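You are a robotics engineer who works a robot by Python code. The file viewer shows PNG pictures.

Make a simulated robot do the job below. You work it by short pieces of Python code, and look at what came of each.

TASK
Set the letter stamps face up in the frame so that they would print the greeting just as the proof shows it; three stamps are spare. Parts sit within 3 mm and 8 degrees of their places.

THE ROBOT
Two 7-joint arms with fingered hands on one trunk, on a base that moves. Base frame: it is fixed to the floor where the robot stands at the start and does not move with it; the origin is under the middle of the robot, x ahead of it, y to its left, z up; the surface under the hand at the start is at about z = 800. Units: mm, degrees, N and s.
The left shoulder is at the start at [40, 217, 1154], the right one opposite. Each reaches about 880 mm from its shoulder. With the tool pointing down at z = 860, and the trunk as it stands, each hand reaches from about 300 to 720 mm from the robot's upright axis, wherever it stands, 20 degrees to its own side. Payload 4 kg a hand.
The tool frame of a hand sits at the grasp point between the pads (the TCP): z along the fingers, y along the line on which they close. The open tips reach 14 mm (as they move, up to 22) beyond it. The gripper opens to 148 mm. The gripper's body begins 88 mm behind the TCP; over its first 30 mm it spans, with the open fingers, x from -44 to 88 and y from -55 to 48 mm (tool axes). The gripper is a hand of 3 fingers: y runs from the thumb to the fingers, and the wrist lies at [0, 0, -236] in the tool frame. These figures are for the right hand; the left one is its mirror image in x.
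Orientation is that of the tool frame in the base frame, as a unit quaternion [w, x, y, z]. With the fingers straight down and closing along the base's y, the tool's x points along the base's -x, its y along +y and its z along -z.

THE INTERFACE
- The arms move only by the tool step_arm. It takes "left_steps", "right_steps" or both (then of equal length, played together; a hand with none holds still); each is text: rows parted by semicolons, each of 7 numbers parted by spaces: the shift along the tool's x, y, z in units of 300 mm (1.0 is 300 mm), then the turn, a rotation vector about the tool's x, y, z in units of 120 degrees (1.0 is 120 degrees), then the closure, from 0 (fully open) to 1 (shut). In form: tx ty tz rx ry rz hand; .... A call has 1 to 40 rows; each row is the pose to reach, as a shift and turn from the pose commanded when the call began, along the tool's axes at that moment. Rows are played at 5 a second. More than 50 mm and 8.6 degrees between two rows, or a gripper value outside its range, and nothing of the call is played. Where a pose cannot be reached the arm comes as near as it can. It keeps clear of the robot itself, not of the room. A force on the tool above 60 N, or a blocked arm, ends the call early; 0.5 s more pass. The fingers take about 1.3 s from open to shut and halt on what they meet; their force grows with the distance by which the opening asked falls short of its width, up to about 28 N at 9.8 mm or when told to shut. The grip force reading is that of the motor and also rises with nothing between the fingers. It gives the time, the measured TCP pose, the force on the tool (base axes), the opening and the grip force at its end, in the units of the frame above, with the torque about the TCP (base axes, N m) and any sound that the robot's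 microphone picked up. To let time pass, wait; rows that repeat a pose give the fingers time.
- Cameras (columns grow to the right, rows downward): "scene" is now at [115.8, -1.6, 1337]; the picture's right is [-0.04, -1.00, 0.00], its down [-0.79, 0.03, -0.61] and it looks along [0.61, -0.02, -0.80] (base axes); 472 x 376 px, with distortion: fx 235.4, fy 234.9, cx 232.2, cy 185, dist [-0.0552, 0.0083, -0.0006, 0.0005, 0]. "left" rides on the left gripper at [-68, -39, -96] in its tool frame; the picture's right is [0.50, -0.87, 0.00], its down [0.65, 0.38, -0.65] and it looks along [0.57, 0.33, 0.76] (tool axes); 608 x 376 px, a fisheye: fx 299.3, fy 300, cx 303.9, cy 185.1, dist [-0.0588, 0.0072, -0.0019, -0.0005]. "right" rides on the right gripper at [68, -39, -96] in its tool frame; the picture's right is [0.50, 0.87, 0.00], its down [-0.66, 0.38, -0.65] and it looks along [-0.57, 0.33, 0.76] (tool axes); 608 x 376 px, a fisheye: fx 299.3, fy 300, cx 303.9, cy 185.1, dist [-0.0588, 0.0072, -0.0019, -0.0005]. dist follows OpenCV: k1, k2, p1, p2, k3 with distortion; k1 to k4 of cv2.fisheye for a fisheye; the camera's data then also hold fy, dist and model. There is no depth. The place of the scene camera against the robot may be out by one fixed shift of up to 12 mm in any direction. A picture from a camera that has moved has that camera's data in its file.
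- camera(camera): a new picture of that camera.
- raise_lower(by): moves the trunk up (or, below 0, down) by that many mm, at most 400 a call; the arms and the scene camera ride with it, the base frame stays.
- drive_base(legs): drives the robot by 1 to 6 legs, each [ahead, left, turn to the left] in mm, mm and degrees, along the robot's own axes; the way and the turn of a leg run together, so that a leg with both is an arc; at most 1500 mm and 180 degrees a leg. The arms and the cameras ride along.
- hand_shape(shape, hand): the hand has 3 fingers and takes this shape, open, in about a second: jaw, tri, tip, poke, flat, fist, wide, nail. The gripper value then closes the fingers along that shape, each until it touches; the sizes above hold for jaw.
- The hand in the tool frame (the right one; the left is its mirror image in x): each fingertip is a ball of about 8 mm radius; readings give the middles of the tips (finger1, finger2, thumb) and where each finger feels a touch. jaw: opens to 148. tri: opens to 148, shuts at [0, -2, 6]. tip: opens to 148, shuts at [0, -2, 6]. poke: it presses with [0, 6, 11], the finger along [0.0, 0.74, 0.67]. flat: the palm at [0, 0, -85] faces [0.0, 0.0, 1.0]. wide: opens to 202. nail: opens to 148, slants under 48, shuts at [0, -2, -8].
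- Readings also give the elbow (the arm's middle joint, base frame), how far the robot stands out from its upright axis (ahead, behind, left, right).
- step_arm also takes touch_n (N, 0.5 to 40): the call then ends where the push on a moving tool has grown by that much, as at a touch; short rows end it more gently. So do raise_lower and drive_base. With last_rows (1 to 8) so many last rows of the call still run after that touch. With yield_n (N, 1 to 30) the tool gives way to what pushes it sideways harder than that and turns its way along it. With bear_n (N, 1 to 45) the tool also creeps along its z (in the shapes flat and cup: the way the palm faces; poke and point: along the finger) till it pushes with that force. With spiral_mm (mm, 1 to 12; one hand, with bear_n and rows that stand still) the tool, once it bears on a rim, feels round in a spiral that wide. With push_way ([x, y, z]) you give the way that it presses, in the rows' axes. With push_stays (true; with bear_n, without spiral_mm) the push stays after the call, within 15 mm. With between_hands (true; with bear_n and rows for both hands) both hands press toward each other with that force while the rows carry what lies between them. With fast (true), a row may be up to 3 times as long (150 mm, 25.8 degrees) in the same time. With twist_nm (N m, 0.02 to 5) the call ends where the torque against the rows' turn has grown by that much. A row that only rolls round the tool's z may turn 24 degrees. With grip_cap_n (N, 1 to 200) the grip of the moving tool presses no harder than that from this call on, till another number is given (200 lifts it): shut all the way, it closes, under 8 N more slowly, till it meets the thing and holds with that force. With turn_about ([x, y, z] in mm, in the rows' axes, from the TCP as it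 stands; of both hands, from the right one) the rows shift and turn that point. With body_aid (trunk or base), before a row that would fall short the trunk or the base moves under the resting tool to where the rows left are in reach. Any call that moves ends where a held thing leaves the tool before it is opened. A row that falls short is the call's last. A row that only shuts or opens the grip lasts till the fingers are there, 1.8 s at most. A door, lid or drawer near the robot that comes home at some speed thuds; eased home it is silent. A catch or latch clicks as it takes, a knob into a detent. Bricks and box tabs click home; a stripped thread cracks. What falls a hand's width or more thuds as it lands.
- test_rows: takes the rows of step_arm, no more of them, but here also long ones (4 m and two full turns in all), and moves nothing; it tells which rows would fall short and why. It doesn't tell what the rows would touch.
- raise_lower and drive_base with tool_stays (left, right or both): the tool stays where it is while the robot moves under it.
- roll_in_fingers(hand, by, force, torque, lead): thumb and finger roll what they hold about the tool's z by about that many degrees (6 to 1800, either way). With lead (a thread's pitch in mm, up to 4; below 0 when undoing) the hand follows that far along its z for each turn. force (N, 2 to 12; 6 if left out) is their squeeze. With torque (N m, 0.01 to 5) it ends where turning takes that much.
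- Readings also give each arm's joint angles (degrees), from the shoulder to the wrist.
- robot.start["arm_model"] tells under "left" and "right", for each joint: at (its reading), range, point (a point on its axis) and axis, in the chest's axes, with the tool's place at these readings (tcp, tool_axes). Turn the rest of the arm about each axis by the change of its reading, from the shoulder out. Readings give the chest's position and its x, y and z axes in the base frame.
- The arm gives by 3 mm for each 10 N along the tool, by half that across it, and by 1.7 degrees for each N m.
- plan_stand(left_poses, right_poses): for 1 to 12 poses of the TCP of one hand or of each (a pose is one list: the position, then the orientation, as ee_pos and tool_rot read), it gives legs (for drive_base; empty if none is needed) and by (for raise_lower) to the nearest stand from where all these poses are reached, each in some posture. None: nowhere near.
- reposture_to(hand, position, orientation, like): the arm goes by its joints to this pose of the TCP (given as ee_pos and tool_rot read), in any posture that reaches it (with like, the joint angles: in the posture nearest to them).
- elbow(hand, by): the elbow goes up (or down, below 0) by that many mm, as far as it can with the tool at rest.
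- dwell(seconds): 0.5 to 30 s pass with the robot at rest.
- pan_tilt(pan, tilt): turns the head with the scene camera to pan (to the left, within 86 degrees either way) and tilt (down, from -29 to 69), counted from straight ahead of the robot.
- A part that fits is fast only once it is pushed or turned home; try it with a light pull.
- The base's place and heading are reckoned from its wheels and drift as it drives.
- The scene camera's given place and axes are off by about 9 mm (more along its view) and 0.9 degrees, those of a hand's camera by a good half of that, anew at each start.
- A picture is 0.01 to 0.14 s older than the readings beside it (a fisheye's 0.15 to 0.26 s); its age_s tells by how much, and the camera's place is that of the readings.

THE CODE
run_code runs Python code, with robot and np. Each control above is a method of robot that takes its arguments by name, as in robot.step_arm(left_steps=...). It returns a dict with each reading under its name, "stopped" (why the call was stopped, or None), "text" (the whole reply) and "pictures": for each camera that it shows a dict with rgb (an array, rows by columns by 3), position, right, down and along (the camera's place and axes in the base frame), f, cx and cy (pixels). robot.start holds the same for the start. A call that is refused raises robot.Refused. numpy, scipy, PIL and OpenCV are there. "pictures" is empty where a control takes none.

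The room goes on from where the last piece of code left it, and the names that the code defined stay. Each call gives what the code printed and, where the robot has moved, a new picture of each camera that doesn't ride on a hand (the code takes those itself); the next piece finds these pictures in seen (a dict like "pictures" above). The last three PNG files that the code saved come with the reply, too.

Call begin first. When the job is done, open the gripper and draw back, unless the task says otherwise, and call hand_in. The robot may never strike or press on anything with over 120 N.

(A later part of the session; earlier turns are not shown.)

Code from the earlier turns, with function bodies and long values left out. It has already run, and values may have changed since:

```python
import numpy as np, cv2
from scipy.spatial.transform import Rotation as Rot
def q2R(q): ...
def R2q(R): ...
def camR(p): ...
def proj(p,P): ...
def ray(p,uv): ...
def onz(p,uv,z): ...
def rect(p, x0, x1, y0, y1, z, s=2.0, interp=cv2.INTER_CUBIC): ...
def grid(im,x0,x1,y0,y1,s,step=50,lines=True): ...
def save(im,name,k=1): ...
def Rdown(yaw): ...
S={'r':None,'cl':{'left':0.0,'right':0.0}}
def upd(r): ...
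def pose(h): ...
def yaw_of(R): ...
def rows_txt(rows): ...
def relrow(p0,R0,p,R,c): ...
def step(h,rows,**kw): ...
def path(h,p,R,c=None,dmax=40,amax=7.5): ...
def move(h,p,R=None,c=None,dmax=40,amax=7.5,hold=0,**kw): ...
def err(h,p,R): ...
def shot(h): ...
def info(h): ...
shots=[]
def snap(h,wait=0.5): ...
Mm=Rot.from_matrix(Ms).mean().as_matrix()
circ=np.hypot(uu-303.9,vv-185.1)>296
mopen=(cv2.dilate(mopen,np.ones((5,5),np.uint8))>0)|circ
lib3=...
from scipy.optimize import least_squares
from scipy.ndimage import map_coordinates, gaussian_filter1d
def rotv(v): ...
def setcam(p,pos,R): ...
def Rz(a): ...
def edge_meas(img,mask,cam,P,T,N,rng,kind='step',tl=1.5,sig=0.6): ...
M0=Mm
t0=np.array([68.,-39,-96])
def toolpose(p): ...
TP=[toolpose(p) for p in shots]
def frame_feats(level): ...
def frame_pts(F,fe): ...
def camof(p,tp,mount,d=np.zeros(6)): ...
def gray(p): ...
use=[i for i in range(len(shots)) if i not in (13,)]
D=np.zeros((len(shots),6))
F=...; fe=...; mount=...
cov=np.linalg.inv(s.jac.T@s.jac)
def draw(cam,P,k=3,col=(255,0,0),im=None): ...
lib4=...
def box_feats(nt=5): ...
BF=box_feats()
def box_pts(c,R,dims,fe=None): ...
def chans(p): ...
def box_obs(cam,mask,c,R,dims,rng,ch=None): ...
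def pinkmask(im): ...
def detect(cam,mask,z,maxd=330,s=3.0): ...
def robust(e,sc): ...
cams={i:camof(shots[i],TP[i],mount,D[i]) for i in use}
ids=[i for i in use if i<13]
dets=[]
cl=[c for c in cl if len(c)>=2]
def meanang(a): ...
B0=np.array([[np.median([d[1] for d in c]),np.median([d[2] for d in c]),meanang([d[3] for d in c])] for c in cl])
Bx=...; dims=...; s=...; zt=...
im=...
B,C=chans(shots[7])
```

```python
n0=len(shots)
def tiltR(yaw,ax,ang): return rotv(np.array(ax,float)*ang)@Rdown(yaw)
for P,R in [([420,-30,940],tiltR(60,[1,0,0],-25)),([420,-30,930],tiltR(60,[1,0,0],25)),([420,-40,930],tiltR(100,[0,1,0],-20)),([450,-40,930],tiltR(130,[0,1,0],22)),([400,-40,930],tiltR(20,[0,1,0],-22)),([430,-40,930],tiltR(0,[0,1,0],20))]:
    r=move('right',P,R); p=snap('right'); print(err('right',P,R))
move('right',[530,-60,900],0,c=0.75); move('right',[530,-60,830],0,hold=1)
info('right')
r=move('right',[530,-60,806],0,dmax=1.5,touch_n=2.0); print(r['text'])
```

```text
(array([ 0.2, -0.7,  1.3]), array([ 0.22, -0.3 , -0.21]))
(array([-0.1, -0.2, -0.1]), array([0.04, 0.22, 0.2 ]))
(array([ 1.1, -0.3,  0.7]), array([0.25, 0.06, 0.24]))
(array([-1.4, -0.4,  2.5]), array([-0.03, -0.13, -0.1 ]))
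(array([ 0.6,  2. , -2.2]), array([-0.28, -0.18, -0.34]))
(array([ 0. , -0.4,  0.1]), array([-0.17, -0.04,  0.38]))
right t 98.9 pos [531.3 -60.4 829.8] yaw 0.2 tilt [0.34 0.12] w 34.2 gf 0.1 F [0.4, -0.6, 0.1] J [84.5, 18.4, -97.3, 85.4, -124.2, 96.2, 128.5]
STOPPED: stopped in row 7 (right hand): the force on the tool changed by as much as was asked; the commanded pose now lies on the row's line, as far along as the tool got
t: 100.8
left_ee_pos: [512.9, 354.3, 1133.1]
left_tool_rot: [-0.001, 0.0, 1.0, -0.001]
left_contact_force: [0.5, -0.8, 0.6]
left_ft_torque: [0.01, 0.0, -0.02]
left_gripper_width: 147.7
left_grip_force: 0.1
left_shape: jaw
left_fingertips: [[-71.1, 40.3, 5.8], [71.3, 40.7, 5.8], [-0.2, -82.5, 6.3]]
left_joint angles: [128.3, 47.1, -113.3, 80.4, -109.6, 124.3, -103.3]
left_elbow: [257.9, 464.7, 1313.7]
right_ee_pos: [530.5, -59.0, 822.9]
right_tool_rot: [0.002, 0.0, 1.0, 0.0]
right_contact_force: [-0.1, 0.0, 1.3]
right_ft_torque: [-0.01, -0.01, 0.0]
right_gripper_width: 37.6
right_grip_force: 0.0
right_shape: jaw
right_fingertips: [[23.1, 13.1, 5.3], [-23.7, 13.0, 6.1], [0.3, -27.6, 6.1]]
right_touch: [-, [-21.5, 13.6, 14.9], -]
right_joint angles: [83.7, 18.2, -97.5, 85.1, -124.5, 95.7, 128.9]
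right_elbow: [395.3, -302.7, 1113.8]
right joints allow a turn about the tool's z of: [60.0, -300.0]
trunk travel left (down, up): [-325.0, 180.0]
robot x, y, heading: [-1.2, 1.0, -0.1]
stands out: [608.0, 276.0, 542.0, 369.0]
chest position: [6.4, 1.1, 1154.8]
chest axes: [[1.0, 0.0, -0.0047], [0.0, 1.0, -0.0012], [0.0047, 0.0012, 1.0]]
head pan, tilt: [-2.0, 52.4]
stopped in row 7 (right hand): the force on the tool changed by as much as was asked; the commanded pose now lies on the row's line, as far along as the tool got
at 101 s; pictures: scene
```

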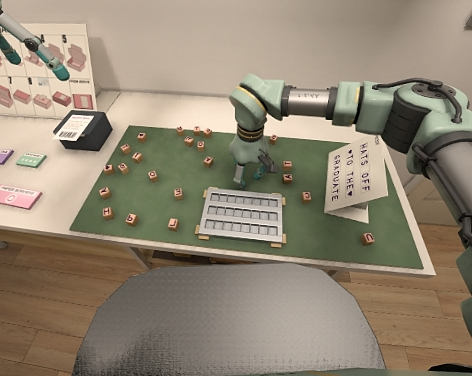

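```python
p=snap('right'); save(p['rgb'],'a.png',3); ptouch=shots.pop()
move('right',[530,-60,880],0)
TP=[toolpose(p) for p in shots]; D=np.vstack([D,np.zeros((len(shots)-len(D),6))])
use=[i for i in range(len(shots)) if i!=13]
mount[2]-=9; F[2]-=-9
def gray(p): return p['rgb'].astype(np.float32)[...,2]
def run_ba(shots,TP,use,F,mount,D,mask,sched,t0,M0,fixF=False):
    F0=F.copy()
    def camof_(p,tp,m,d):
        R=rotv(d[3:])@tp[1]; return setcam(p,tp[0]+d[:3]+R@(t0+m[:3]),R@rotv(m[3:])@M0)
    for it,(level,rng) in enumerate(sched):
        fe=frame_feats(level); P,T,N=frame_pts(F,fe); obs={}
        for i in use:
            cam=camof_(shots[i],TP[i],mount,D[i])
            uv,n,g,ok=edge_meas(gray(shots[i]),mask,cam,P,T,N,rng)
            v=cam['position']-P; v/=np.linalg.norm(v,axis=1,keepdims=True)
            ok&=(g>8)&((fe[4]==0)|((v*N).sum(1)>0.2))
            obs[i]=(ok,uv[ok],n[ok])
        def res(x):
            F_=x[:10]; m=x[10:16]; P,_,_=frame_pts(F_,fe); out=[]
            for j,i in enumerate(use):
                d=x[16+6*j:22+6*j]; ok,uv,n=obs[i]
                e=((proj(camof_(shots[i],TP[i],m,d),P[ok])-uv)*n).sum(1)
                out.append(robust(e,0.3*max(1,rng/2))*0.5); out.append(d/[.6,.6,.6,.08,.08,.08])
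            out.append(m/[8,8,8,1,1,1]); out.append((F_[6:]-F[6:])/1.0)
            if fixF: out.append((F_[4:]-F0[4:])/0.01)
            return np.concatenate(out)
        s=least_squares(res,np.r_[F,mount,D[use].ravel()],max_nfev=15); x=s.x
        F=x[:10]; mount=x[10:16]; D[use]=x[16:].reshape(-1,6)
        print(it,F,mount,'cost %.1f'%s.cost,sum(o[0].sum() for o in obs.values()))
    print('sd',np.sqrt(np.diag(np.linalg.inv(s.jac.T@s.jac)))[:16])
    return F,mount,D
F,mount,D=run_ba(shots,TP,use,F,mount,D,mopen,[(0,8),(0,3),(1,2),(1,1.5)],t0,M0)
print(D)
```

```text
0 [411.35 -39.53 823.54  -9.15 130.82 193.29  38.71  21.37  23.52  18.97] [  3.    -4.62 -11.25   0.19   0.23  -0.55] cost 76.6 1076
1 [411.28 -39.54 823.46  -9.15 130.91 193.36  38.71  21.37  23.52  18.97] [  3.14  -4.38 -11.49   0.25   0.22  -0.53] cost 115.8 1094
2 [411.25 -39.5  823.03  -9.11 130.96 193.7   38.74  21.41  23.93  19.26] [  3.83  -4.8  -10.87   0.14   0.03  -0.57] cost 315.7 2277
3 [411.24 -39.51 823.01  -9.1  130.98 193.72  38.74  21.41  23.94  19.28] [  3.84  -4.8  -10.87   0.15   0.03  -0.58] cost 301.9 2282
sd [0.17 0.17 0.68 0.12 0.3  0.45 0.09 0.05 0.08 0.1  0.29 0.28 0.72 0.04 0.04 0.12]
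[[-0.2  -0.12 -0.1   0.    0.02 -0.05]
 [ 0.93 -0.26 -0.71 -0.   -0.01 -0.04]
 [-0.13  0.1  -0.14  0.05  0.01  0.09]
 [-0.44 -0.34  0.28 -0.01  0.    0.03]
 [ 0.    0.11  0.6   0.04 -0.    0.02]
 [-0.06  0.35 -0.26  0.05 -0.02 -0.  ]
 [ 0.23 -0.45 -0.16  0.01 -0.05 -0.02]
 [-0.08  0.01  0.96 -0.01  0.04 -0.07]
 [-0.46 -0.19 -0.05  0.   -0.01 -0.03]
 [-0.06  0.52  0.11  0.02  0.03 -0.04]
 [-0.14  0.36 -0.21  0.01 -0.03  0.03]
 [ 0.17  0.09 -0.2   0.04 -0.03  0.06]
 [ 0.55  0.12  0.3   0.   -0.01  0.02]
 [ 0.    0.    0.    0.    0.    0.  ]
 [-0.21  0.29 -0.71 -0.05  0.03 -0.01]
 [-0.14  0.31 -0.09  0.05  0.02 -0.02]
 [ 0.42  0.43  0.18  0.02 -0.01  0.01]
 [-0.17 -0.72 -1.15 -0.04  0.    0.03]
 [ 0.67 -0.84 -0.06 -0.03 -0.02  0.02]
 [-0.27 -0.13  1.02  0.04  0.06  0.01]
 [-0.14  0.39 -0.6   0.02  0.02 -0.02]
 [-0.45 -0.03  1.    0.01  0.02 -0.03]]
at 102 s; pictures: scene, a.png
```

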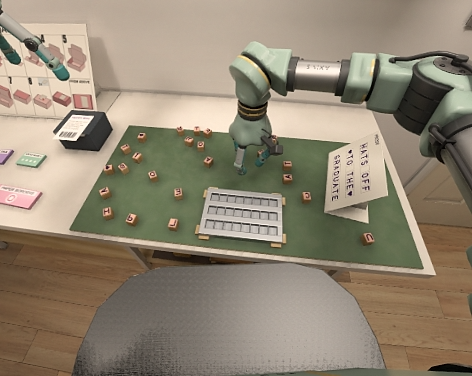

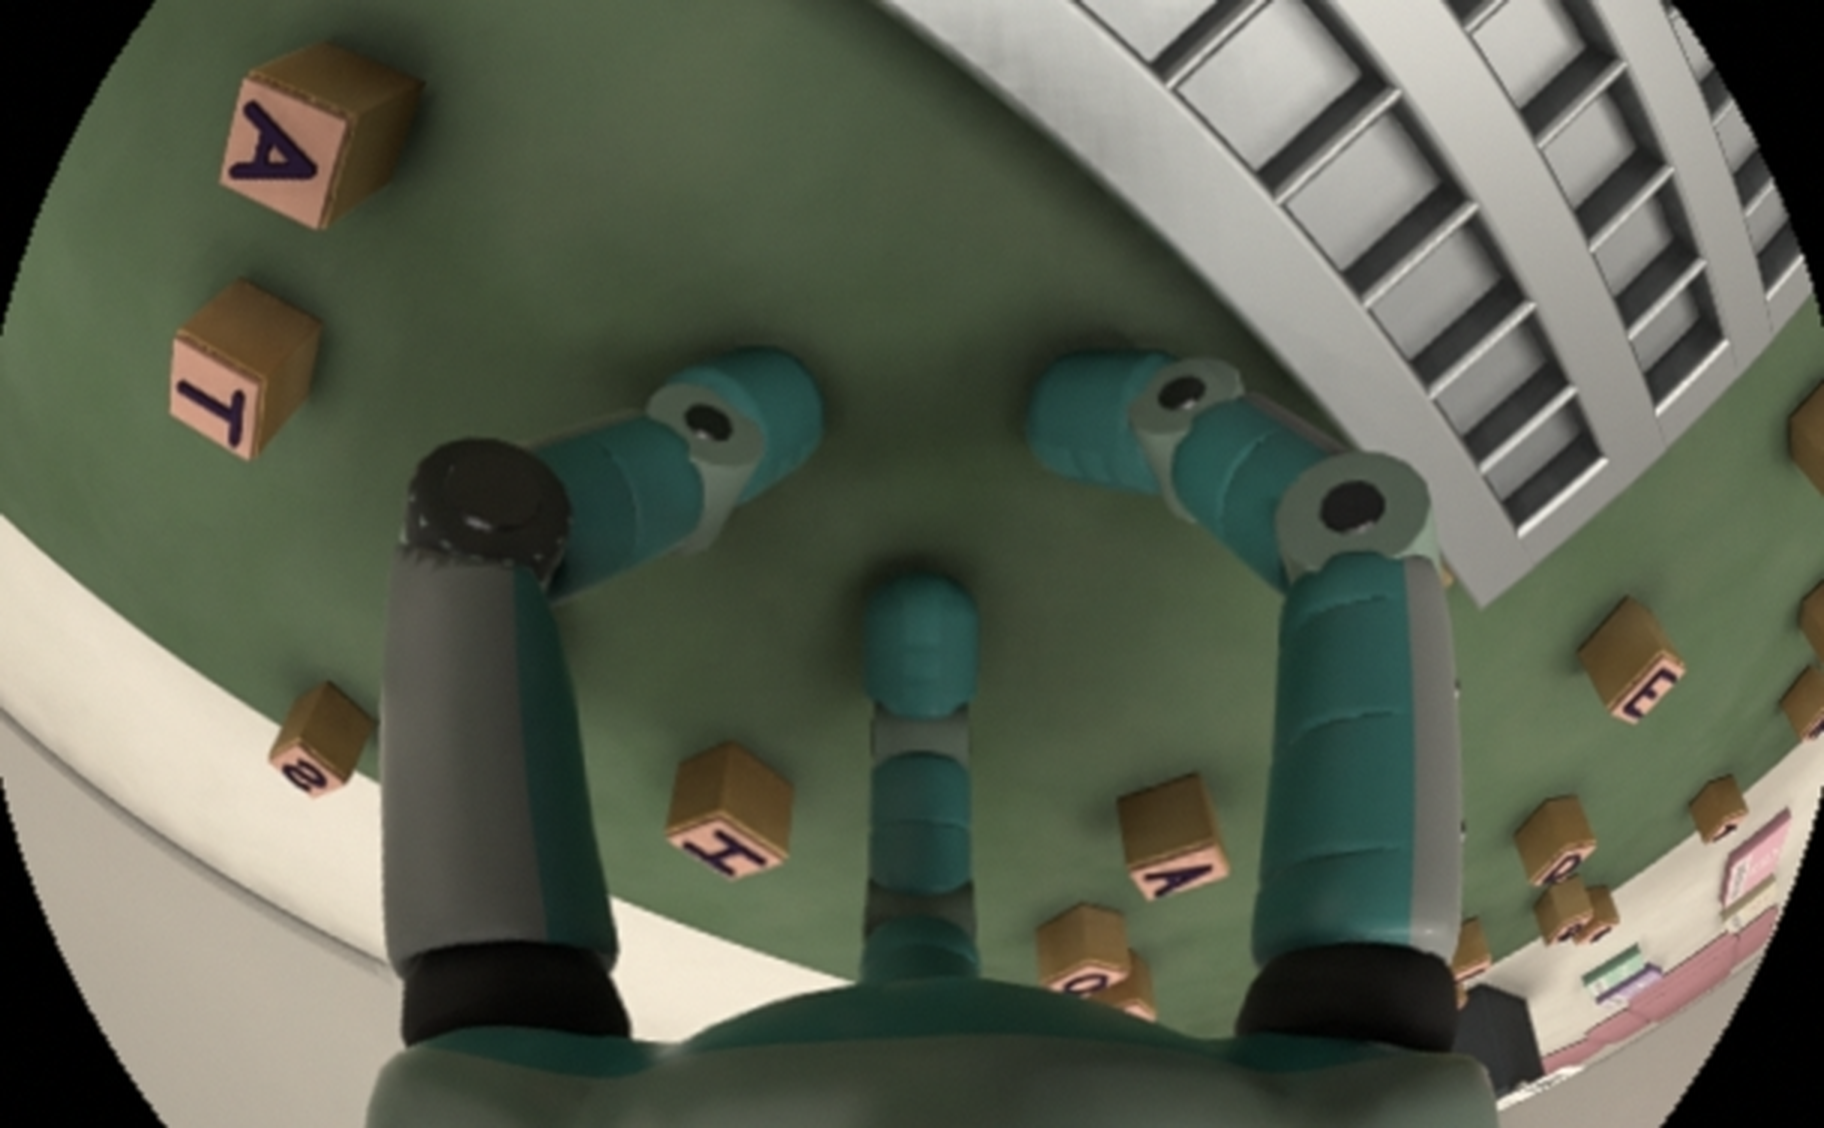

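```python
CAL={'right':dict(t=t0+mount[:3],M=rotv(mount[3:])@M0,t0=t0,M0=M0,mask=mopen)}
cams={i:camof(shots[i],TP[i],mount,D[i]) for i in use}
# pocket depth: bottom edge of far walls
fe=frame_feats(1); P,T,N=frame_pts(F,fe)
for dep in (5,6,7,8,9):
    es=[]
    for i in (14,3,4,5,6,9):
        cam=cams[i]; Pb=P-[0,0,dep]
        uv,n,g,ok=edge_meas(gray(shots[i]),mopen,cam,Pb,T,-N,2.5)
        v=cam['position']-P; v/=np.linalg.norm(v,axis=1,keepdims=True)
        ok&=(g>8)&(fe[4]>0)&((v*N).sum(1)>0.4)
        es+=list(((proj(cam,Pb)-uv)*n).sum(1)[ok])
    print(dep,len(es),np.median(es))
ct=setcam(ptouch,CAL['right']['t'],CAL['right']['M'])  # camera in tool frame
def inplane(uv,az,off):
    e=np.array([np.cos(np.radians(az)),np.sin(np.radians(az)),0]); n=np.array([-e[1],e[0],0])
    d=ray(ct,uv)[0]; c=ct['position']; t=(off-c@n)/(d@n); X=c+d*t; return X@e,X[2]
for off in (-7,-8,-9): print('f1 cap',off,inplane([707/3-.33,424/3-.33],30,off),'mid cap',inplane([487/3-.33,495/3-.33],30,off-1))
for off in (7,8,9): print('th cap',off,inplane([1181/3-.33,393/3-.33],-90,off),'mid cap',inplane([1353/3-.33,507/3-.33],-90,off+1))
im=None
for az in (30,150,-90):
    c=np.array([26.8*np.cos(np.radians(az)),26.8*np.sin(np.radians(az)),6]); v=c-ct['position']; v/=np.linalg.norm(v)
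    a=np.cross(v,[0,0,1]); a/=np.linalg.norm(a); b=np.cross(v,a); th=np.linspace(0,2*np.pi,40)[:,None]
    im=draw(ct,c+8*(np.cos(th)*a+np.sin(th)*b),k=6,im=im)
save(im[500:1600,1100:2700],'a.png')
```

```text
5 161 2.1517911403143124
6 204 1.5900930926001862
7 229 0.9702182135209125
8 228 0.2973234810057739
9 228 -0.40263786047859706
f1 cap -7 (np.float64(-49.63384206659252), np.float64(56.16255778873523)) mid cap (np.float64(-149.19208301406806), np.float64(96.64118553750012))
f1 cap -8 (np.float64(-48.288425858838814), np.float64(53.72398129837774)) mid cap (np.float64(-146.3144855561595), np.float64(93.55092864726288))
f1 cap -9 (np.float64(-46.943009651085106), np.float64(51.285404808020246)) mid cap (np.float64(-143.43688809825093), np.float64(90.46067175702561))
th cap 7 (np.float64(-78.36610891461575), np.float64(98.02204490415366)) mid cap (np.float64(-155.956373055225), np.float64(99.15733545701167))
th cap 8 (np.float64(-76.48200830447527), np.float64(94.8621777379152)) mid cap (np.float64(-152.82742072212795), np.float64(95.93019081703994))
th cap 9 (np.float64(-74.59790769433482), np.float64(91.70231057167678)) mid cap (np.float64(-149.698468389031), np.float64(92.70304617706825))
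at 102 s; pictures: a.png
```

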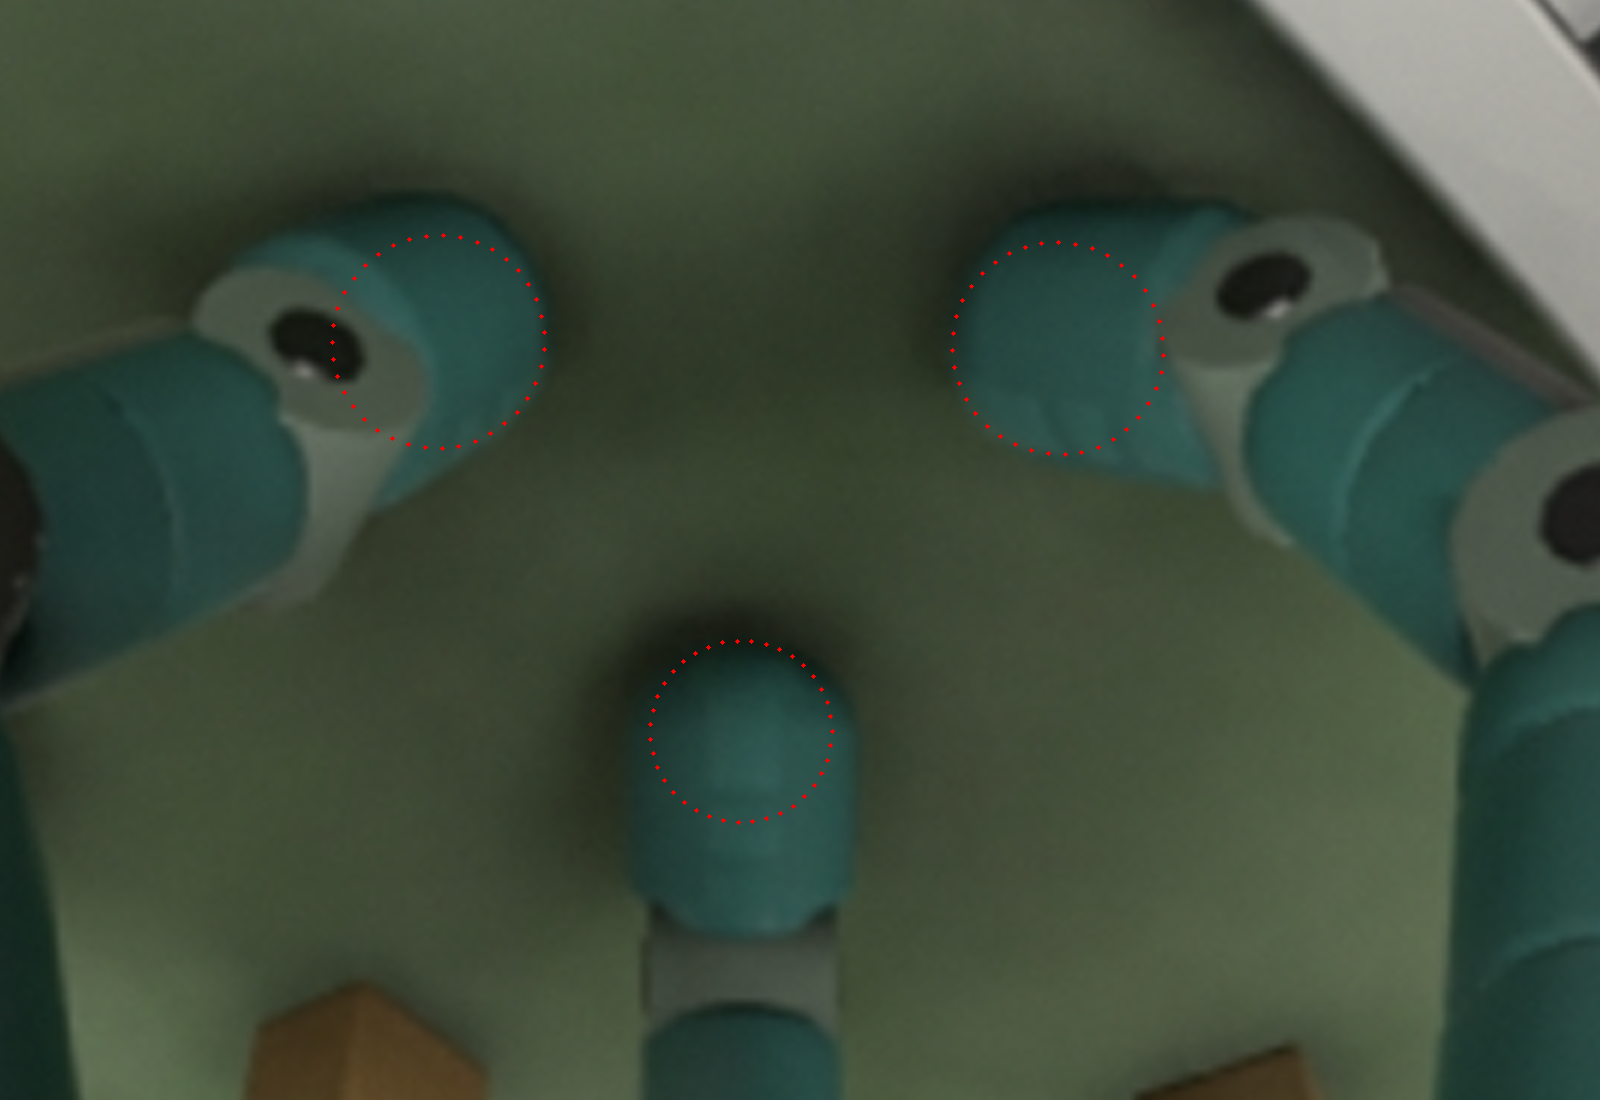

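```python
print('th cap',inplane([707/3-.33,424/3-.33],-90,8),'mid cap',inplane([487/3-.33,495/3-.33],-90,9))
print('f1 cap',inplane([1181/3-.33,393/3-.33],30,-8),'mid cap',inplane([1353/3-.33,507/3-.33],30,-9))
ZM,ZS,ZF,PD=808.4,830.0,823.0,8.4
DIMS=np.array([22,17.9,21.6,0.4])
lib5=r'''
def toolpose_h(p):
    C=CAL[p['hand']]; Rc=camR(p)@C['M0'].T; pc=p['position']-Rc@C['t0']
    return (pc+p['tp'])/2,Rot.from_matrix([Rc,p['tR']]).mean().as_matrix()
def look(h,wait=0.5):
    if wait: upd(robot.dwell(seconds=wait))
    p=shot(h); tp,tR=toolpose_h(p); C=CAL[h]
    q=setcam(p,tp+tR@C['t'],tR@C['M']); q['tp'],q['tR']=tp,tR; q['raw']=p
    return q
def fit_flat(cam,mask,x,y,a,z,rngs=(3,2,1.5),freez=False):
    v=np.array([x,y,a,z],float); ch=chans(cam); n_ok=0; rms=9
    for rng in rngs:
        ok,uv,n=box_obs(cam,mask,np.r_[v[:2],v[3]],Rz(v[2]),DIMS,rng,ch); n_ok=ok.sum()
        if n_ok<10: return v,n_ok,9
        def e(w): return ((proj(cam,box_pts(np.r_[w[:2],w[3]],Rz(w[2]),DIMS)[ok])-uv[ok])*n[ok]).sum(1)
        v0=v.copy()
        v=least_squares(lambda w:np.r_[robust(e(w),0.5),(w[3]-z)/(1.0 if freez else 0.01),(w[:3]-v0[:3])/[5,5,10]],v).x
        rms=np.median(np.abs(e(v)))
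    return v,n_ok,rms
def face(cam,c,a,s=5,half=14,R=None,dz=0.8):
    R=Rz(a) if R is None else R
    g=(half-np.arange(2*half*s)/s); X,Y=np.meshgrid(g,g,indexing='ij')
    P=np.asarray(c)+np.stack([X,Y,np.full_like(X,dz)],-1)@R.T
    uv=proj(cam,P).astype(np.float32); return cv2.remap(cam['rgb'],uv[...,0],uv[...,1],cv2.INTER_CUBIC)
def find_all(cam,mask,maxd=200,z=None):
    z=z or ZS; out=[]
    for d in detect(cam,mask,z+0.5,maxd=maxd):
        v,n,rms=fit_flat(cam,mask,d[0],d[1],d[2],z)
        if n>=22 and rms<0.5:
            dd=np.array([v[0],v[1],z])-cam['position']
            out.append(dict(x=v[0],y=v[1],a=v[2],n=n,rms=rms,dist=np.linalg.norm(dd),q=-dd[2]/np.linalg.norm(dd)**2,face=face(cam,[v[0],v[1],z],v[2])))
    return out
def sheet(ims,labels,cols=9):
    h,w=ims[0].shape[:2]; rows=(len(ims)+cols-1)//cols; out=np.full((rows*(h+34),cols*(w+6),3),255,np.uint8)
    for k,(im,l) in enumerate(zip(ims,labels)):
        r,c=divmod(k,cols); out[r*(h+34):r*(h+34)+h,c*(w+6):c*(w+6)+w]=im
        for j,t in enumerate(l.split('\n')): cv2.putText(out,t,(c*(w+6),r*(h+34)+h+13+15*j),0,0.45,(0,0,0),1)
    return out
'''
open('lib5.py','w').write(lib5); exec(lib5)
found=[]; surv=[]
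for P,y in [([560,-120,900],150),([600,-100,900],120),([600,-130,900],200),([580,0,900],150),([580,20,900],210),([480,60,900],200),([480,-150,900],100)]:
    tr=robot.test_rows(right_steps=rows_txt(path('right',P,Rdown(y),0,dmax=200,amax=30)))
    r=move('right',P,y,c=0); cam=look('right'); surv.append(cam); print(P,y,err('right',P,y)[0],tr['text'][:80])
    found+=find_all(cam,mopen,maxd=230)
def merge(found):
    out=[]
    for d in sorted(found,key=lambda d:-d['q']):
        if all(np.hypot(d['x']-o['x'],d['y']-o['y'])>12 for o in out): out.append(d)
    return out
ST=merge(found)
save(sheet([d['face'] for d in ST],['%d: %.0f,%.0f\na=%.0f'%(k,d['x'],d['y'],d['a']) for k,d in enumerate(ST)]),'a.png')
```

```text
th cap (np.float64(36.39177375594491), np.float64(-13.376378494673105)) mid cap (np.float64(55.833507619776654), np.float64(-41.96683600258936))
f1 cap (np.float64(42.664310306953695), np.float64(-9.250315537303592)) mid cap (np.float64(54.42848031584143), np.float64(-41.6637894340345))
[560, -120, 900] 150 [-0.9  0.2 -0.7] every row is in reach
right fingertips at the last pose, as now bent (base frame
[600, -100, 900] 120 [ 0.1 -0.5 -0.6] every row is in reach
right fingertips at the last pose, as now bent (base frame
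[600, -130, 900] 200 [-0.9 -0.1  1.8] every row is in reach
right fingertips at the last pose, as now bent (base frame
[580, 0, 900] 150 [ 1.7  0.  -1.7] every row is in reach
right fingertips at the last pose, as now bent (base frame
[580, 20, 900] 210 [-0.1  0.8 -0.4] every row is in reach
right fingertips at the last pose, as now bent (base frame
[480, 60, 900] 200 [0.5 0.2 1. ] every row is in reach
right fingertips at the last pose, as now bent (base frame
[480, -150, 900] 100 [-0.4  0.  -1.2] every row is in reach
right fingertips at the last pose, as now bent (base frame
at 122 s; pictures: scene, a.png
```

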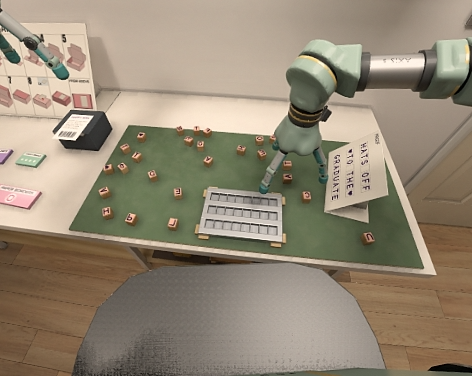

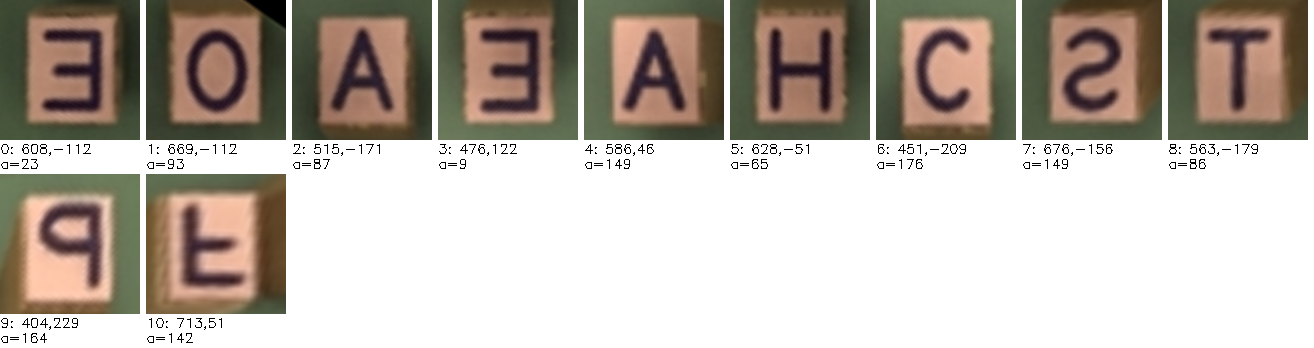

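```python
lib6=r'''
def teal(cam,dil=3):
    f=cam['rgb'].astype(np.float32)+1; R,G,B=f[...,0],f[...,1],f[...,2]
    m=((B>R*1.12)&(G>R*1.15)).astype(np.uint8)
    m=cv2.morphologyEx(m,cv2.MORPH_OPEN,np.ones((3,3),np.uint8))
    return (cv2.dilate(m,np.ones((dil,dil),np.uint8))>0)|circ
def rel(h,d=(0,0,0),rv=(0,0,0),c=None,n=None,dmax=25,hold=0,R0=None,**kw):
    """shift d (base axes, mm) and turn rv (base axes, deg) from the commanded pose"""
    R0=pose(h)[1] if R0 is None else R0; c=S['cl'][h] if c is None else c
    d=R0.T@np.array(d,float); rv=R0.T@np.array(rv,float)
    n=n or int(max(1,np.ceil(np.linalg.norm(d)/dmax),np.ceil(np.linalg.norm(rv)/7.5)))
    rows=[list(d/300*k/n)+list(rv/120*k/n)+[c] for k in range(1,n+1)]
    return step(h,rows+[rows[-1]]*hold,**kw)
def grip(h,c,hold=0,**kw): return step(h,[[0,0,0,0,0,0,c]]*(1+hold),**kw)
def cw(w): return 1-w/148.
def crop(cam,P=None,k=6,cx=304,cy=170,w=130,h=90):
    im=draw(cam,np.zeros((0,3)) if P is None else P,k=k)
    return im[(cy-h)*k:(cy+h)*k,(cx-w)*k:(cx+w)*k]
def vis_pts(cam,c,R):
    P=box_pts(c,R,DIMS); N1=BF[2]@R.T; N2=BF[3]@R.T; v=cam['position']-P
    f1=(v*N1).sum(1); f2=(v*N2).sum(1)
    return P[(BF[4]==0)|((BF[4]==1)&(f2>0))|((BF[4]==2)&(np.maximum(f1,f2)>0))]
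'''
open('lib6.py','w').write(lib6); exec(lib6)
h='right'; d=ST[4]; yaw=d['a']; cy=-3.3
tgt=np.array([d['x'],d['y'],0])-Rdown(yaw)@[0,cy,0]
move(h,[tgt[0],tgt[1],890],yaw,c=cw(48)); move(h,[tgt[0],tgt[1],856],yaw)
cam=look(h); v,n,rms=fit_flat(cam,teal(cam),d['x'],d['y'],d['a'],ZS,freez=True)
print(v,n,rms,cam['tp'],cam['tR'].T@(np.r_[v[:2],v[3]]-cam['tp']),yaw_of(cam['tR']))
save(crop(cam,vis_pts(cam,np.r_[v[:2],v[3]],Rz(v[2]))),'a.png')
```

```text
[586.12  46.53 148.85 829.44] 40 0.14865788996824214 [583.49  42.67 856.88] [ 0.19 -4.77 27.42] 149.09608011356246
at 126 s; pictures: scene, a.png
```

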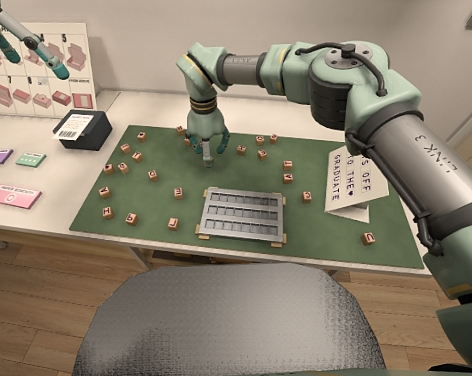

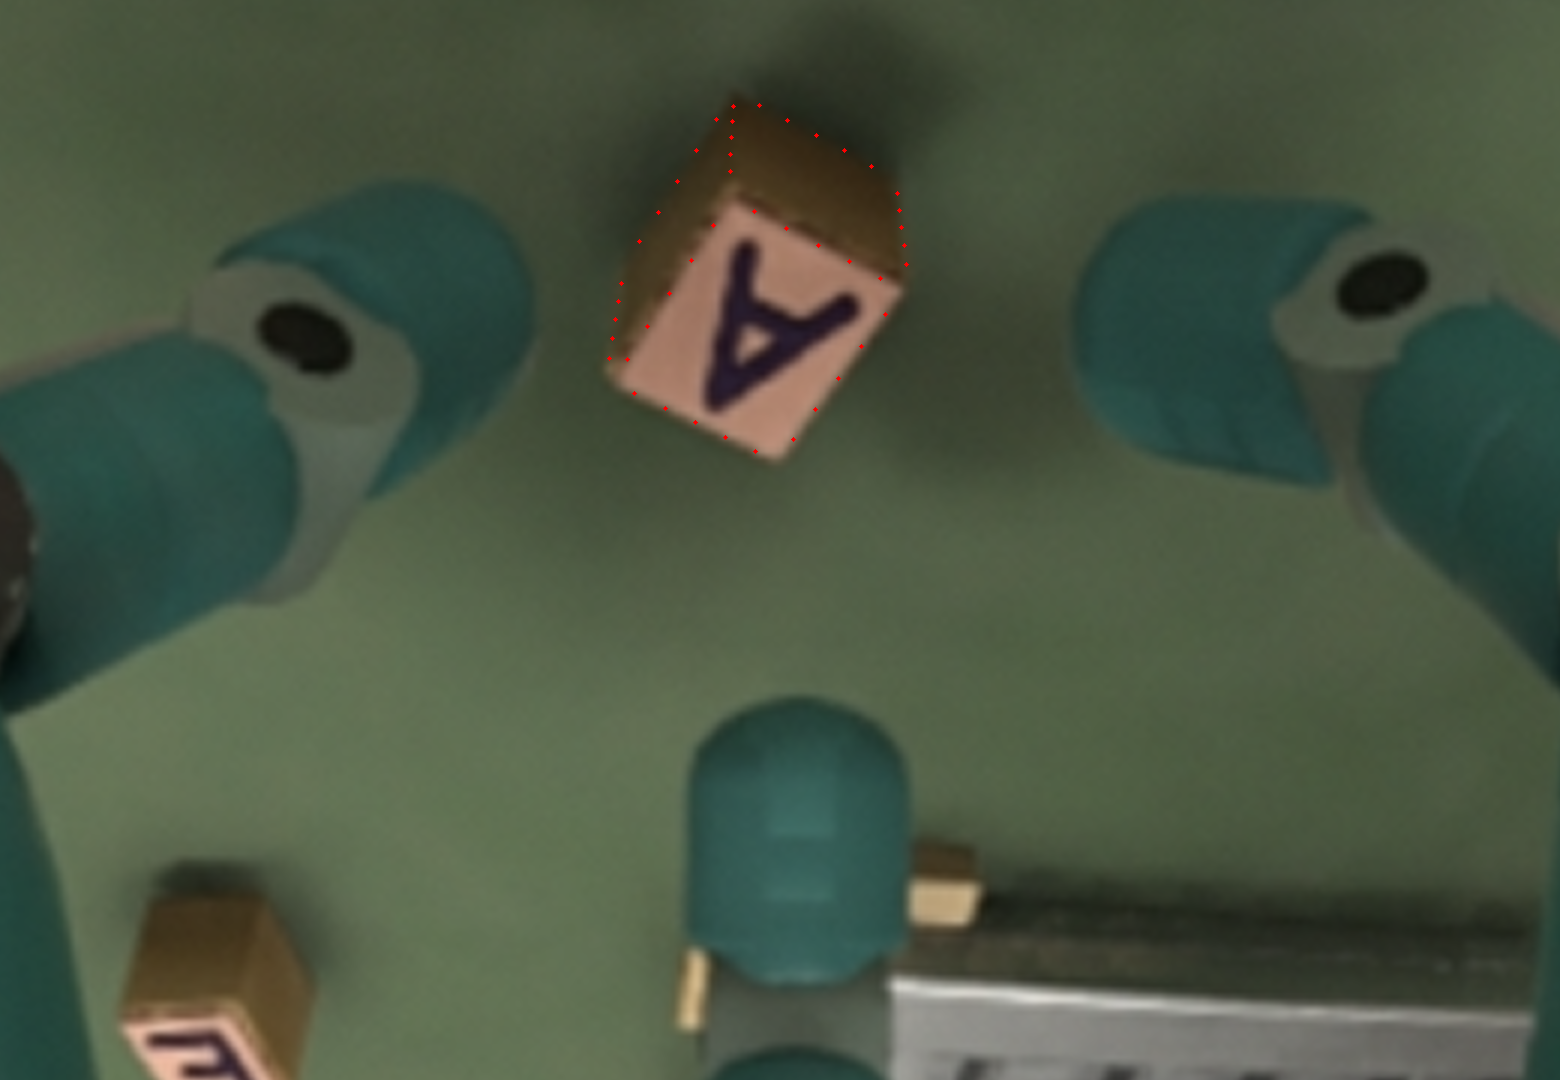

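```python
def in_tool(cam,v): return cam['tR'].T@(np.r_[v[:2],v[3]]-cam['tp'])
q=in_tool(cam,v); want=np.array([0,-3.3,1.0])
rel(h,cam['tR']@(q-want),rv=[0,0,v[2]-yaw_of(cam['tR'])],c=cw(40),dmax=10)
cam=look(h); v,n,rms=fit_flat(cam,teal(cam),*v[:3],ZS,freez=True); print(v,n,rms,cam['tp'],in_tool(cam,v),yaw_of(cam['tR']))
im1=crop(cam,vis_pts(cam,np.r_[v[:2],v[3]],Rz(v[2])),k=4,cy=190)
r=grip(h,1.0,hold=2,grip_cap_n=6); print(r['text'])
cam=look(h); v2,n,rms=fit_flat(cam,teal(cam),*v[:3],ZS,freez=True); print(v2,n,rms,cam['tp'],in_tool(cam,v2),yaw_of(cam['tR']))
im2=crop(cam,vis_pts(cam,np.r_[v2[:2],v2[3]],Rz(v2[2])),k=4,cy=190)
save(np.vstack([im1,im2]),'a.png')
```

```text
[586.26  46.35 148.27 829.9 ] 39 0.20415268548041363 [584.43  43.18 830.1 ] [-0.05 -3.67  0.19] 149.087512481104
t: 128.8
left_ee_pos: [513.0, 354.2, 1133.1]
left_tool_rot: [-0.001, 0.0, 1.0, -0.001]
left_contact_force: [-0.2, -0.4, -0.1]
left_mean force: [0.21, 0.09, -0.04]
left_ft_torque: [0.02, 0.01, 0.03]
left_gripper_width: 147.7
left_grip_force: 0.0
left_shape: jaw
left_fingertips: [[-71.1, 40.3, 5.8], [71.3, 40.7, 5.8], [-0.2, -82.5, 6.3]]
left_joint angles: [128.5, 46.9, -113.3, 80.3, -109.6, 124.6, -103.4]
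left_elbow: [259.3, 465.3, 1312.4]
right_ee_pos: [586.1, 42.2, 830.8]
right_tool_rot: [0.002, 0.964, -0.266, 0.001]
right_contact_force: [-0.6, 0.1, 0.0]
right_mean force: [0.06, 0.14, -0.07]
right_ft_torque: [-0.03, -0.02, -0.02]
right_gripper_width: 21.2
right_grip_force: 6.2
right_shape: jaw
right_fingertips: [[18.4, 10.2, 6.1], [-15.2, 7.8, 4.6], [0.6, -16.6, 5.0]]
right_touch: [[13.3, 7.2, 4.7], [-8.7, 7.3, 4.9], [1.4, -10.3, 6.0]]
right_joint angles: [89.2, -3.9, -109.0, 53.0, -105.4, 88.7, -29.4]
right_elbow: [401.9, -162.5, 1138.7]
right joints allow a turn about the tool's z of: [210.0, -140.0]
trunk travel left (down, up): [-325.0, 180.0]
robot x, y, heading: [-1.2, 1.0, -0.1]
stands out: [693.0, 276.0, 542.0, 276.0]
chest position: [6.1, 0.8, 1152.2]
chest axes: [[1.0, 0.0, -0.005], [0.0, 1.0, -0.0018], [0.005, 0.0018, 1.0]]
head pan, tilt: [-2.0, 52.4]
[585.32  45.76 159.89 829.9 ] 10 0.09666928452819246 [584.53  43.09 830.2 ] [-0.69 -2.7   0.3 ] 149.079318394645
at 129 s; pictures: scene, a.png
```

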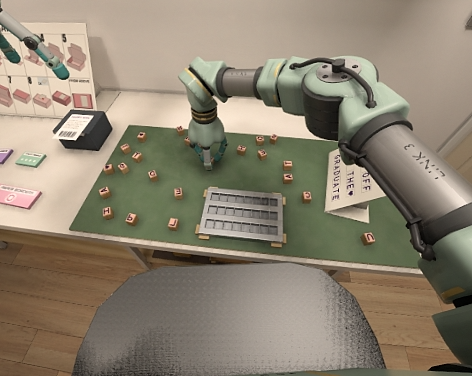

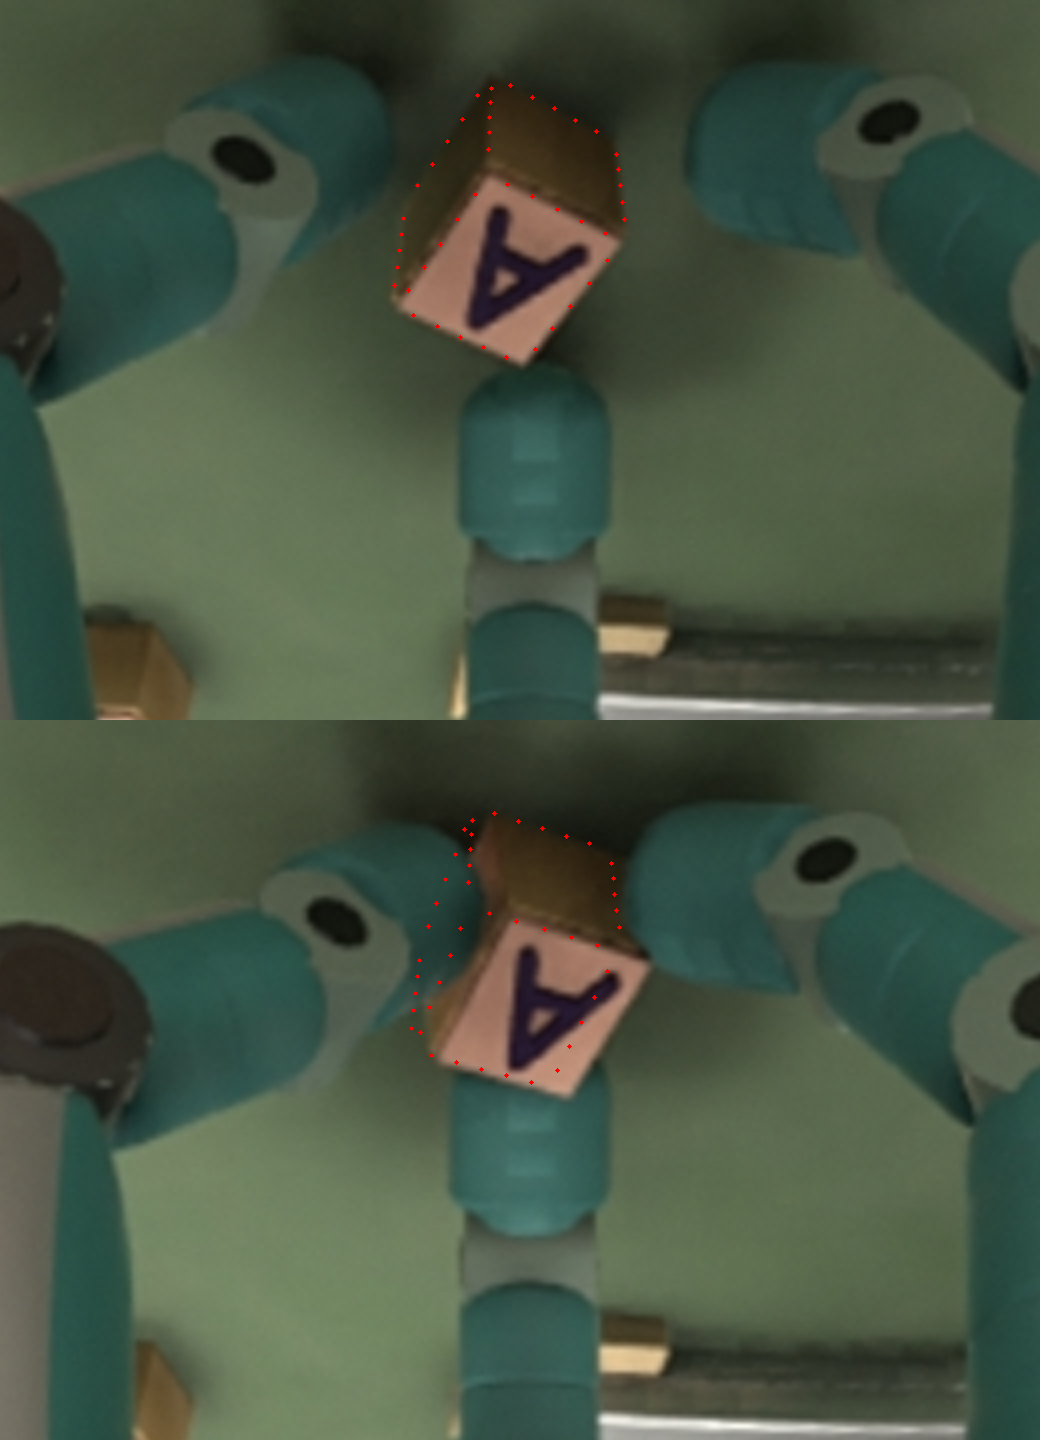

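```python
lib7=r'''
def box_obs2(cam,mside,c,R,rng,ch):
    ok1,uv1,n1=box_obs(cam,circ,c,R,DIMS,rng,ch)
    P=box_pts(c,R,DIMS); u=proj(cam,P)
    bad=map_coordinates(mside.astype(np.float32),[u[:,1],u[:,0]],order=0,cval=1)>0
    bad|=map_coordinates(mside.astype(np.float32),[uv1[:,1],uv1[:,0]],order=0,cval=1)>0
    return ok1&((BF[4]==0)|~bad),uv1,n1
def toolcam(cam):
    C=CAL[cam['hand']]; return setcam(cam,C['t'],C['M'])
RT=np.diag([-1.,1,-1])   # stamp axes in the tool frame when tool yaw == stamp angle
def pinkblob(cam,uv0):
    f=cam['rgb'].astype(np.float32)+1; R,G,B=f[...,0],f[...,1],f[...,2]
    m=((R>70)&(G/R<0.86)&(G/R>0.6)&(B/R>0.53)&(B/R<0.85)).astype(np.uint8)
    m=cv2.morphologyEx(m,cv2.MORPH_OPEN,np.ones((2,2),np.uint8)); m=cv2.morphologyEx(m,cv2.MORPH_CLOSE,np.ones((3,3),np.uint8))
    best=None
    for c in cv2.findContours(m,cv2.RETR_EXTERNAL,cv2.CHAIN_APPROX_NONE)[0]:
        hull=cv2.convexHull(c); A=cv2.contourArea(hull)
        if A<400: continue
        d=np.linalg.norm(hull[:,0].mean(0)-uv0)
        if best is None or d<best[0]: best=(d,hull[:,0].astype(float))
    return best
def fit_held(cam,c0=(0,0,1.0),init=None,a0=0,verbose=False):
    """pose of the held stamp in the tool frame: top centre c, R = rotv(w)@RT"""
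    ct=toolcam(cam); ch=chans(cam); ms=teal(cam,5)
    if init is None:
        b=pinkblob(cam,proj(ct,np.array(c0,float)))
        XY=onz(ct,b[1],c0[2])[:,:2].astype(np.float32); (cx,cy),(a,bb),ang=cv2.minAreaRect(XY)
        ang=(ang-a0+45)%90-45+a0
        inits=[np.array([cx,cy,c0[2],0,0,ang])]
    else: inits=[np.array(init,float)]
    best=None
    for v in inits:
        vi=v.copy()
        for rng in (4,3,2,1.5,1.2):
            ok,uv,n=box_obs2(ct,ms,v[:3],rotv(v[3:])@RT,rng,ch)
            def e(w): return ((proj(ct,box_pts(w[:3],rotv(w[3:])@RT,DIMS)[ok])-uv[ok])*n[ok]).sum(1)
            s=least_squares(lambda w:np.r_[robust(e(w),0.2*max(rng,2)),(w-vi)/[5,5,2.0,6,6,10]],v); v=s.x
        rms=np.median(np.abs(e(v))); sd=np.sqrt(np.diag(np.linalg.inv(s.jac.T@s.jac)))
        best=dict(v=v,c=v[:3],R=rotv(v[3:])@RT,n=int(ok.sum()),rms=rms,sd=sd,uv=uv[ok])
    best['bot']=best['c']+best['R']@[0,0,-DIMS[2]]
    return best
def show_held(cam,H,k=5):
    ct=toolcam(cam); im=draw(ct,vis_pts(ct,H['c'],H['R']),k=k)
    for u in H['uv']: cv2.circle(im,(int(round((u[0]+.5)*k-.5)),int(round((u[1]+.5)*k-.5))),2,(0,255,255),-1)
    cx=int(proj(ct,np.zeros(3))[0]); return im[100*k:240*k,(cx-75)*k:(cx+75)*k]
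'''
open('lib7.py','w').write(lib7); exec(lib7)
H=fit_held(cam); print(H['v'],H['n'],H['rms'],H['sd'],H['bot']); im1=show_held(cam,H)
r=rel(h,[0,0,25],dmax=8); cam=look(h); H=fit_held(cam); print(H['v'],H['n'],H['rms'],H['sd'],H['bot']); im2=show_held(cam,H)
print(r['right_fingertips'],r.get('right_touch'),r['right_grip_force'])
save(np.hstack([im1,im2]),'a.png')
```

```text
[ 1.27  0.23 -2.06  7.53 -1.78 -5.97] 28 0.10469866714249779 [0.19 0.12 0.3  0.46 0.26 0.39] [ 0.45 -2.56 19.35]
[ 1.08  0.96 -1.19  5.28 -2.18 -8.32] 28 0.1570896129748787 [0.19 0.12 0.29 0.38 0.27 0.38] [ 0.12 -0.96 20.31]
[[18.4, 10.2, 6.1], [-13.9, 9.4, 4.9], [0.0, -15.5, 5.2]] [[13.2, 6.9, 5.3], [-9.8, 7.6, 5.5], [0.5, -10.0, 6.2]] 5.9
at 131 s; pictures: scene, a.png
```

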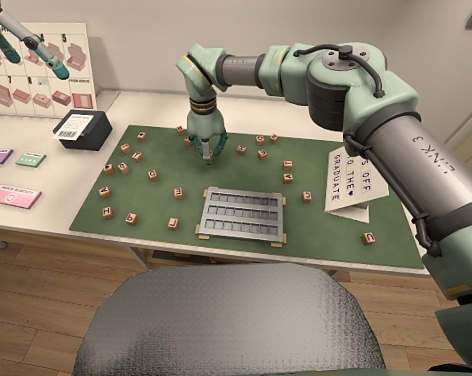

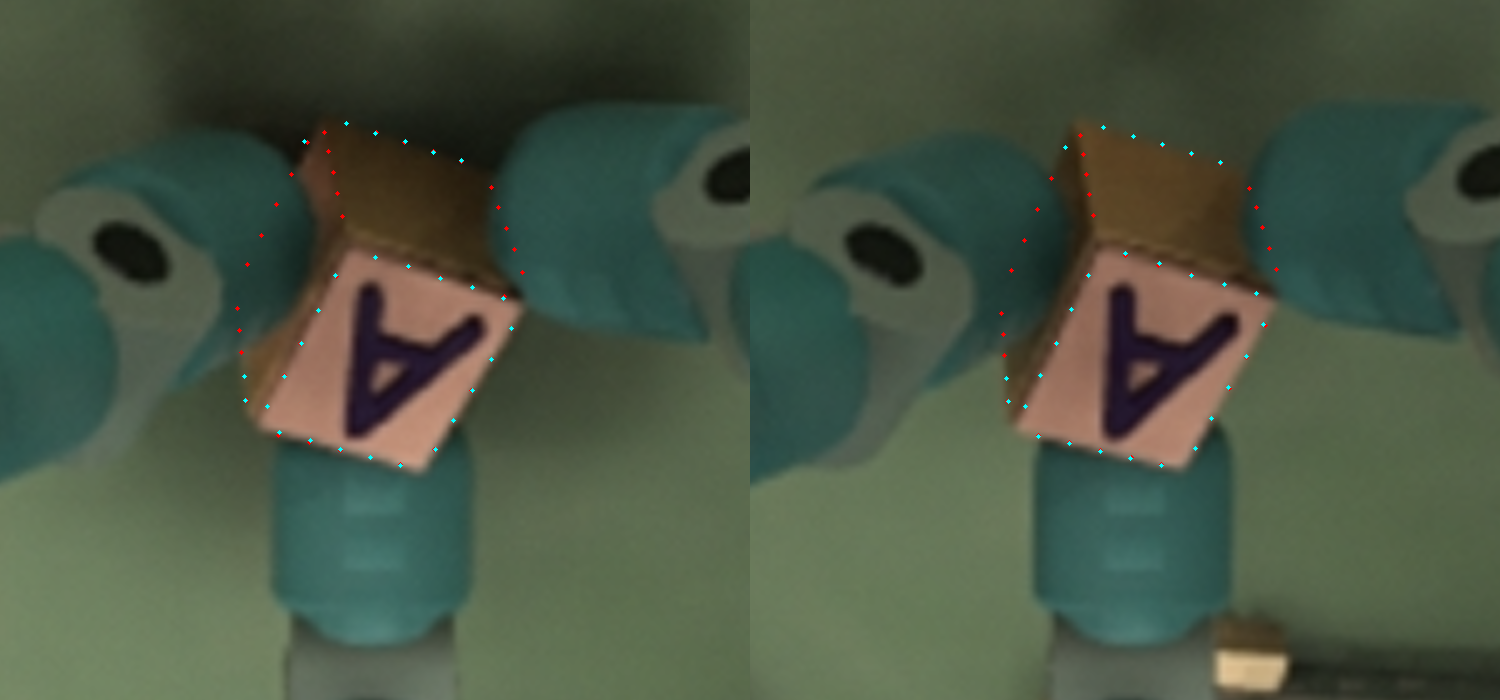

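```python
for k in range(4):
    cam=look(h,2.0); H=fit_held(cam); print(S['r']['t'],H['v'],H['n'],'%.2f'%H['rms'],H['bot'],S['r']['right_fingertips'],S['r']['right_grip_force'])
save(show_held(cam,H),'a.png')
```

```text
133.1 [ 0.53  1.17 -1.25  4.86 -1.04 -7.52] 28 0.13 [ 0.02 -0.62 20.27] [[17.9, 9.9, 5.1], [-15.5, 9.0, 4.9], [0.0, -15.5, 5.2]] 5.8
135.1 [-0.37  1.1  -0.79  4.35  2.31 -9.27] 29 0.11 [ 0.36 -0.61 20.73] [[16.7, 10.2, 4.8], [-15.3, 9.7, 6.5], [0.1, -16.4, 4.3]] 6.1
137.1 [-0.24  0.89 -0.61  3.25  2.39 -8.84] 28 0.13 [ 0.57 -0.4  20.93] [[16.7, 10.2, 4.8], [-15.5, 9.6, 6.4], [-0.4, -14.9, 6.3]] 6.0
139.1 [-0.19  1.15 -0.82  3.49  1.8  -8.64] 28 0.14 [ 0.39 -0.22 20.73] [[16.8, 11.2, 5.6], [-15.5, 9.6, 6.4], [-0.4, -14.9, 6.3]] 5.8
at 139 s; pictures: scene, a.png
```

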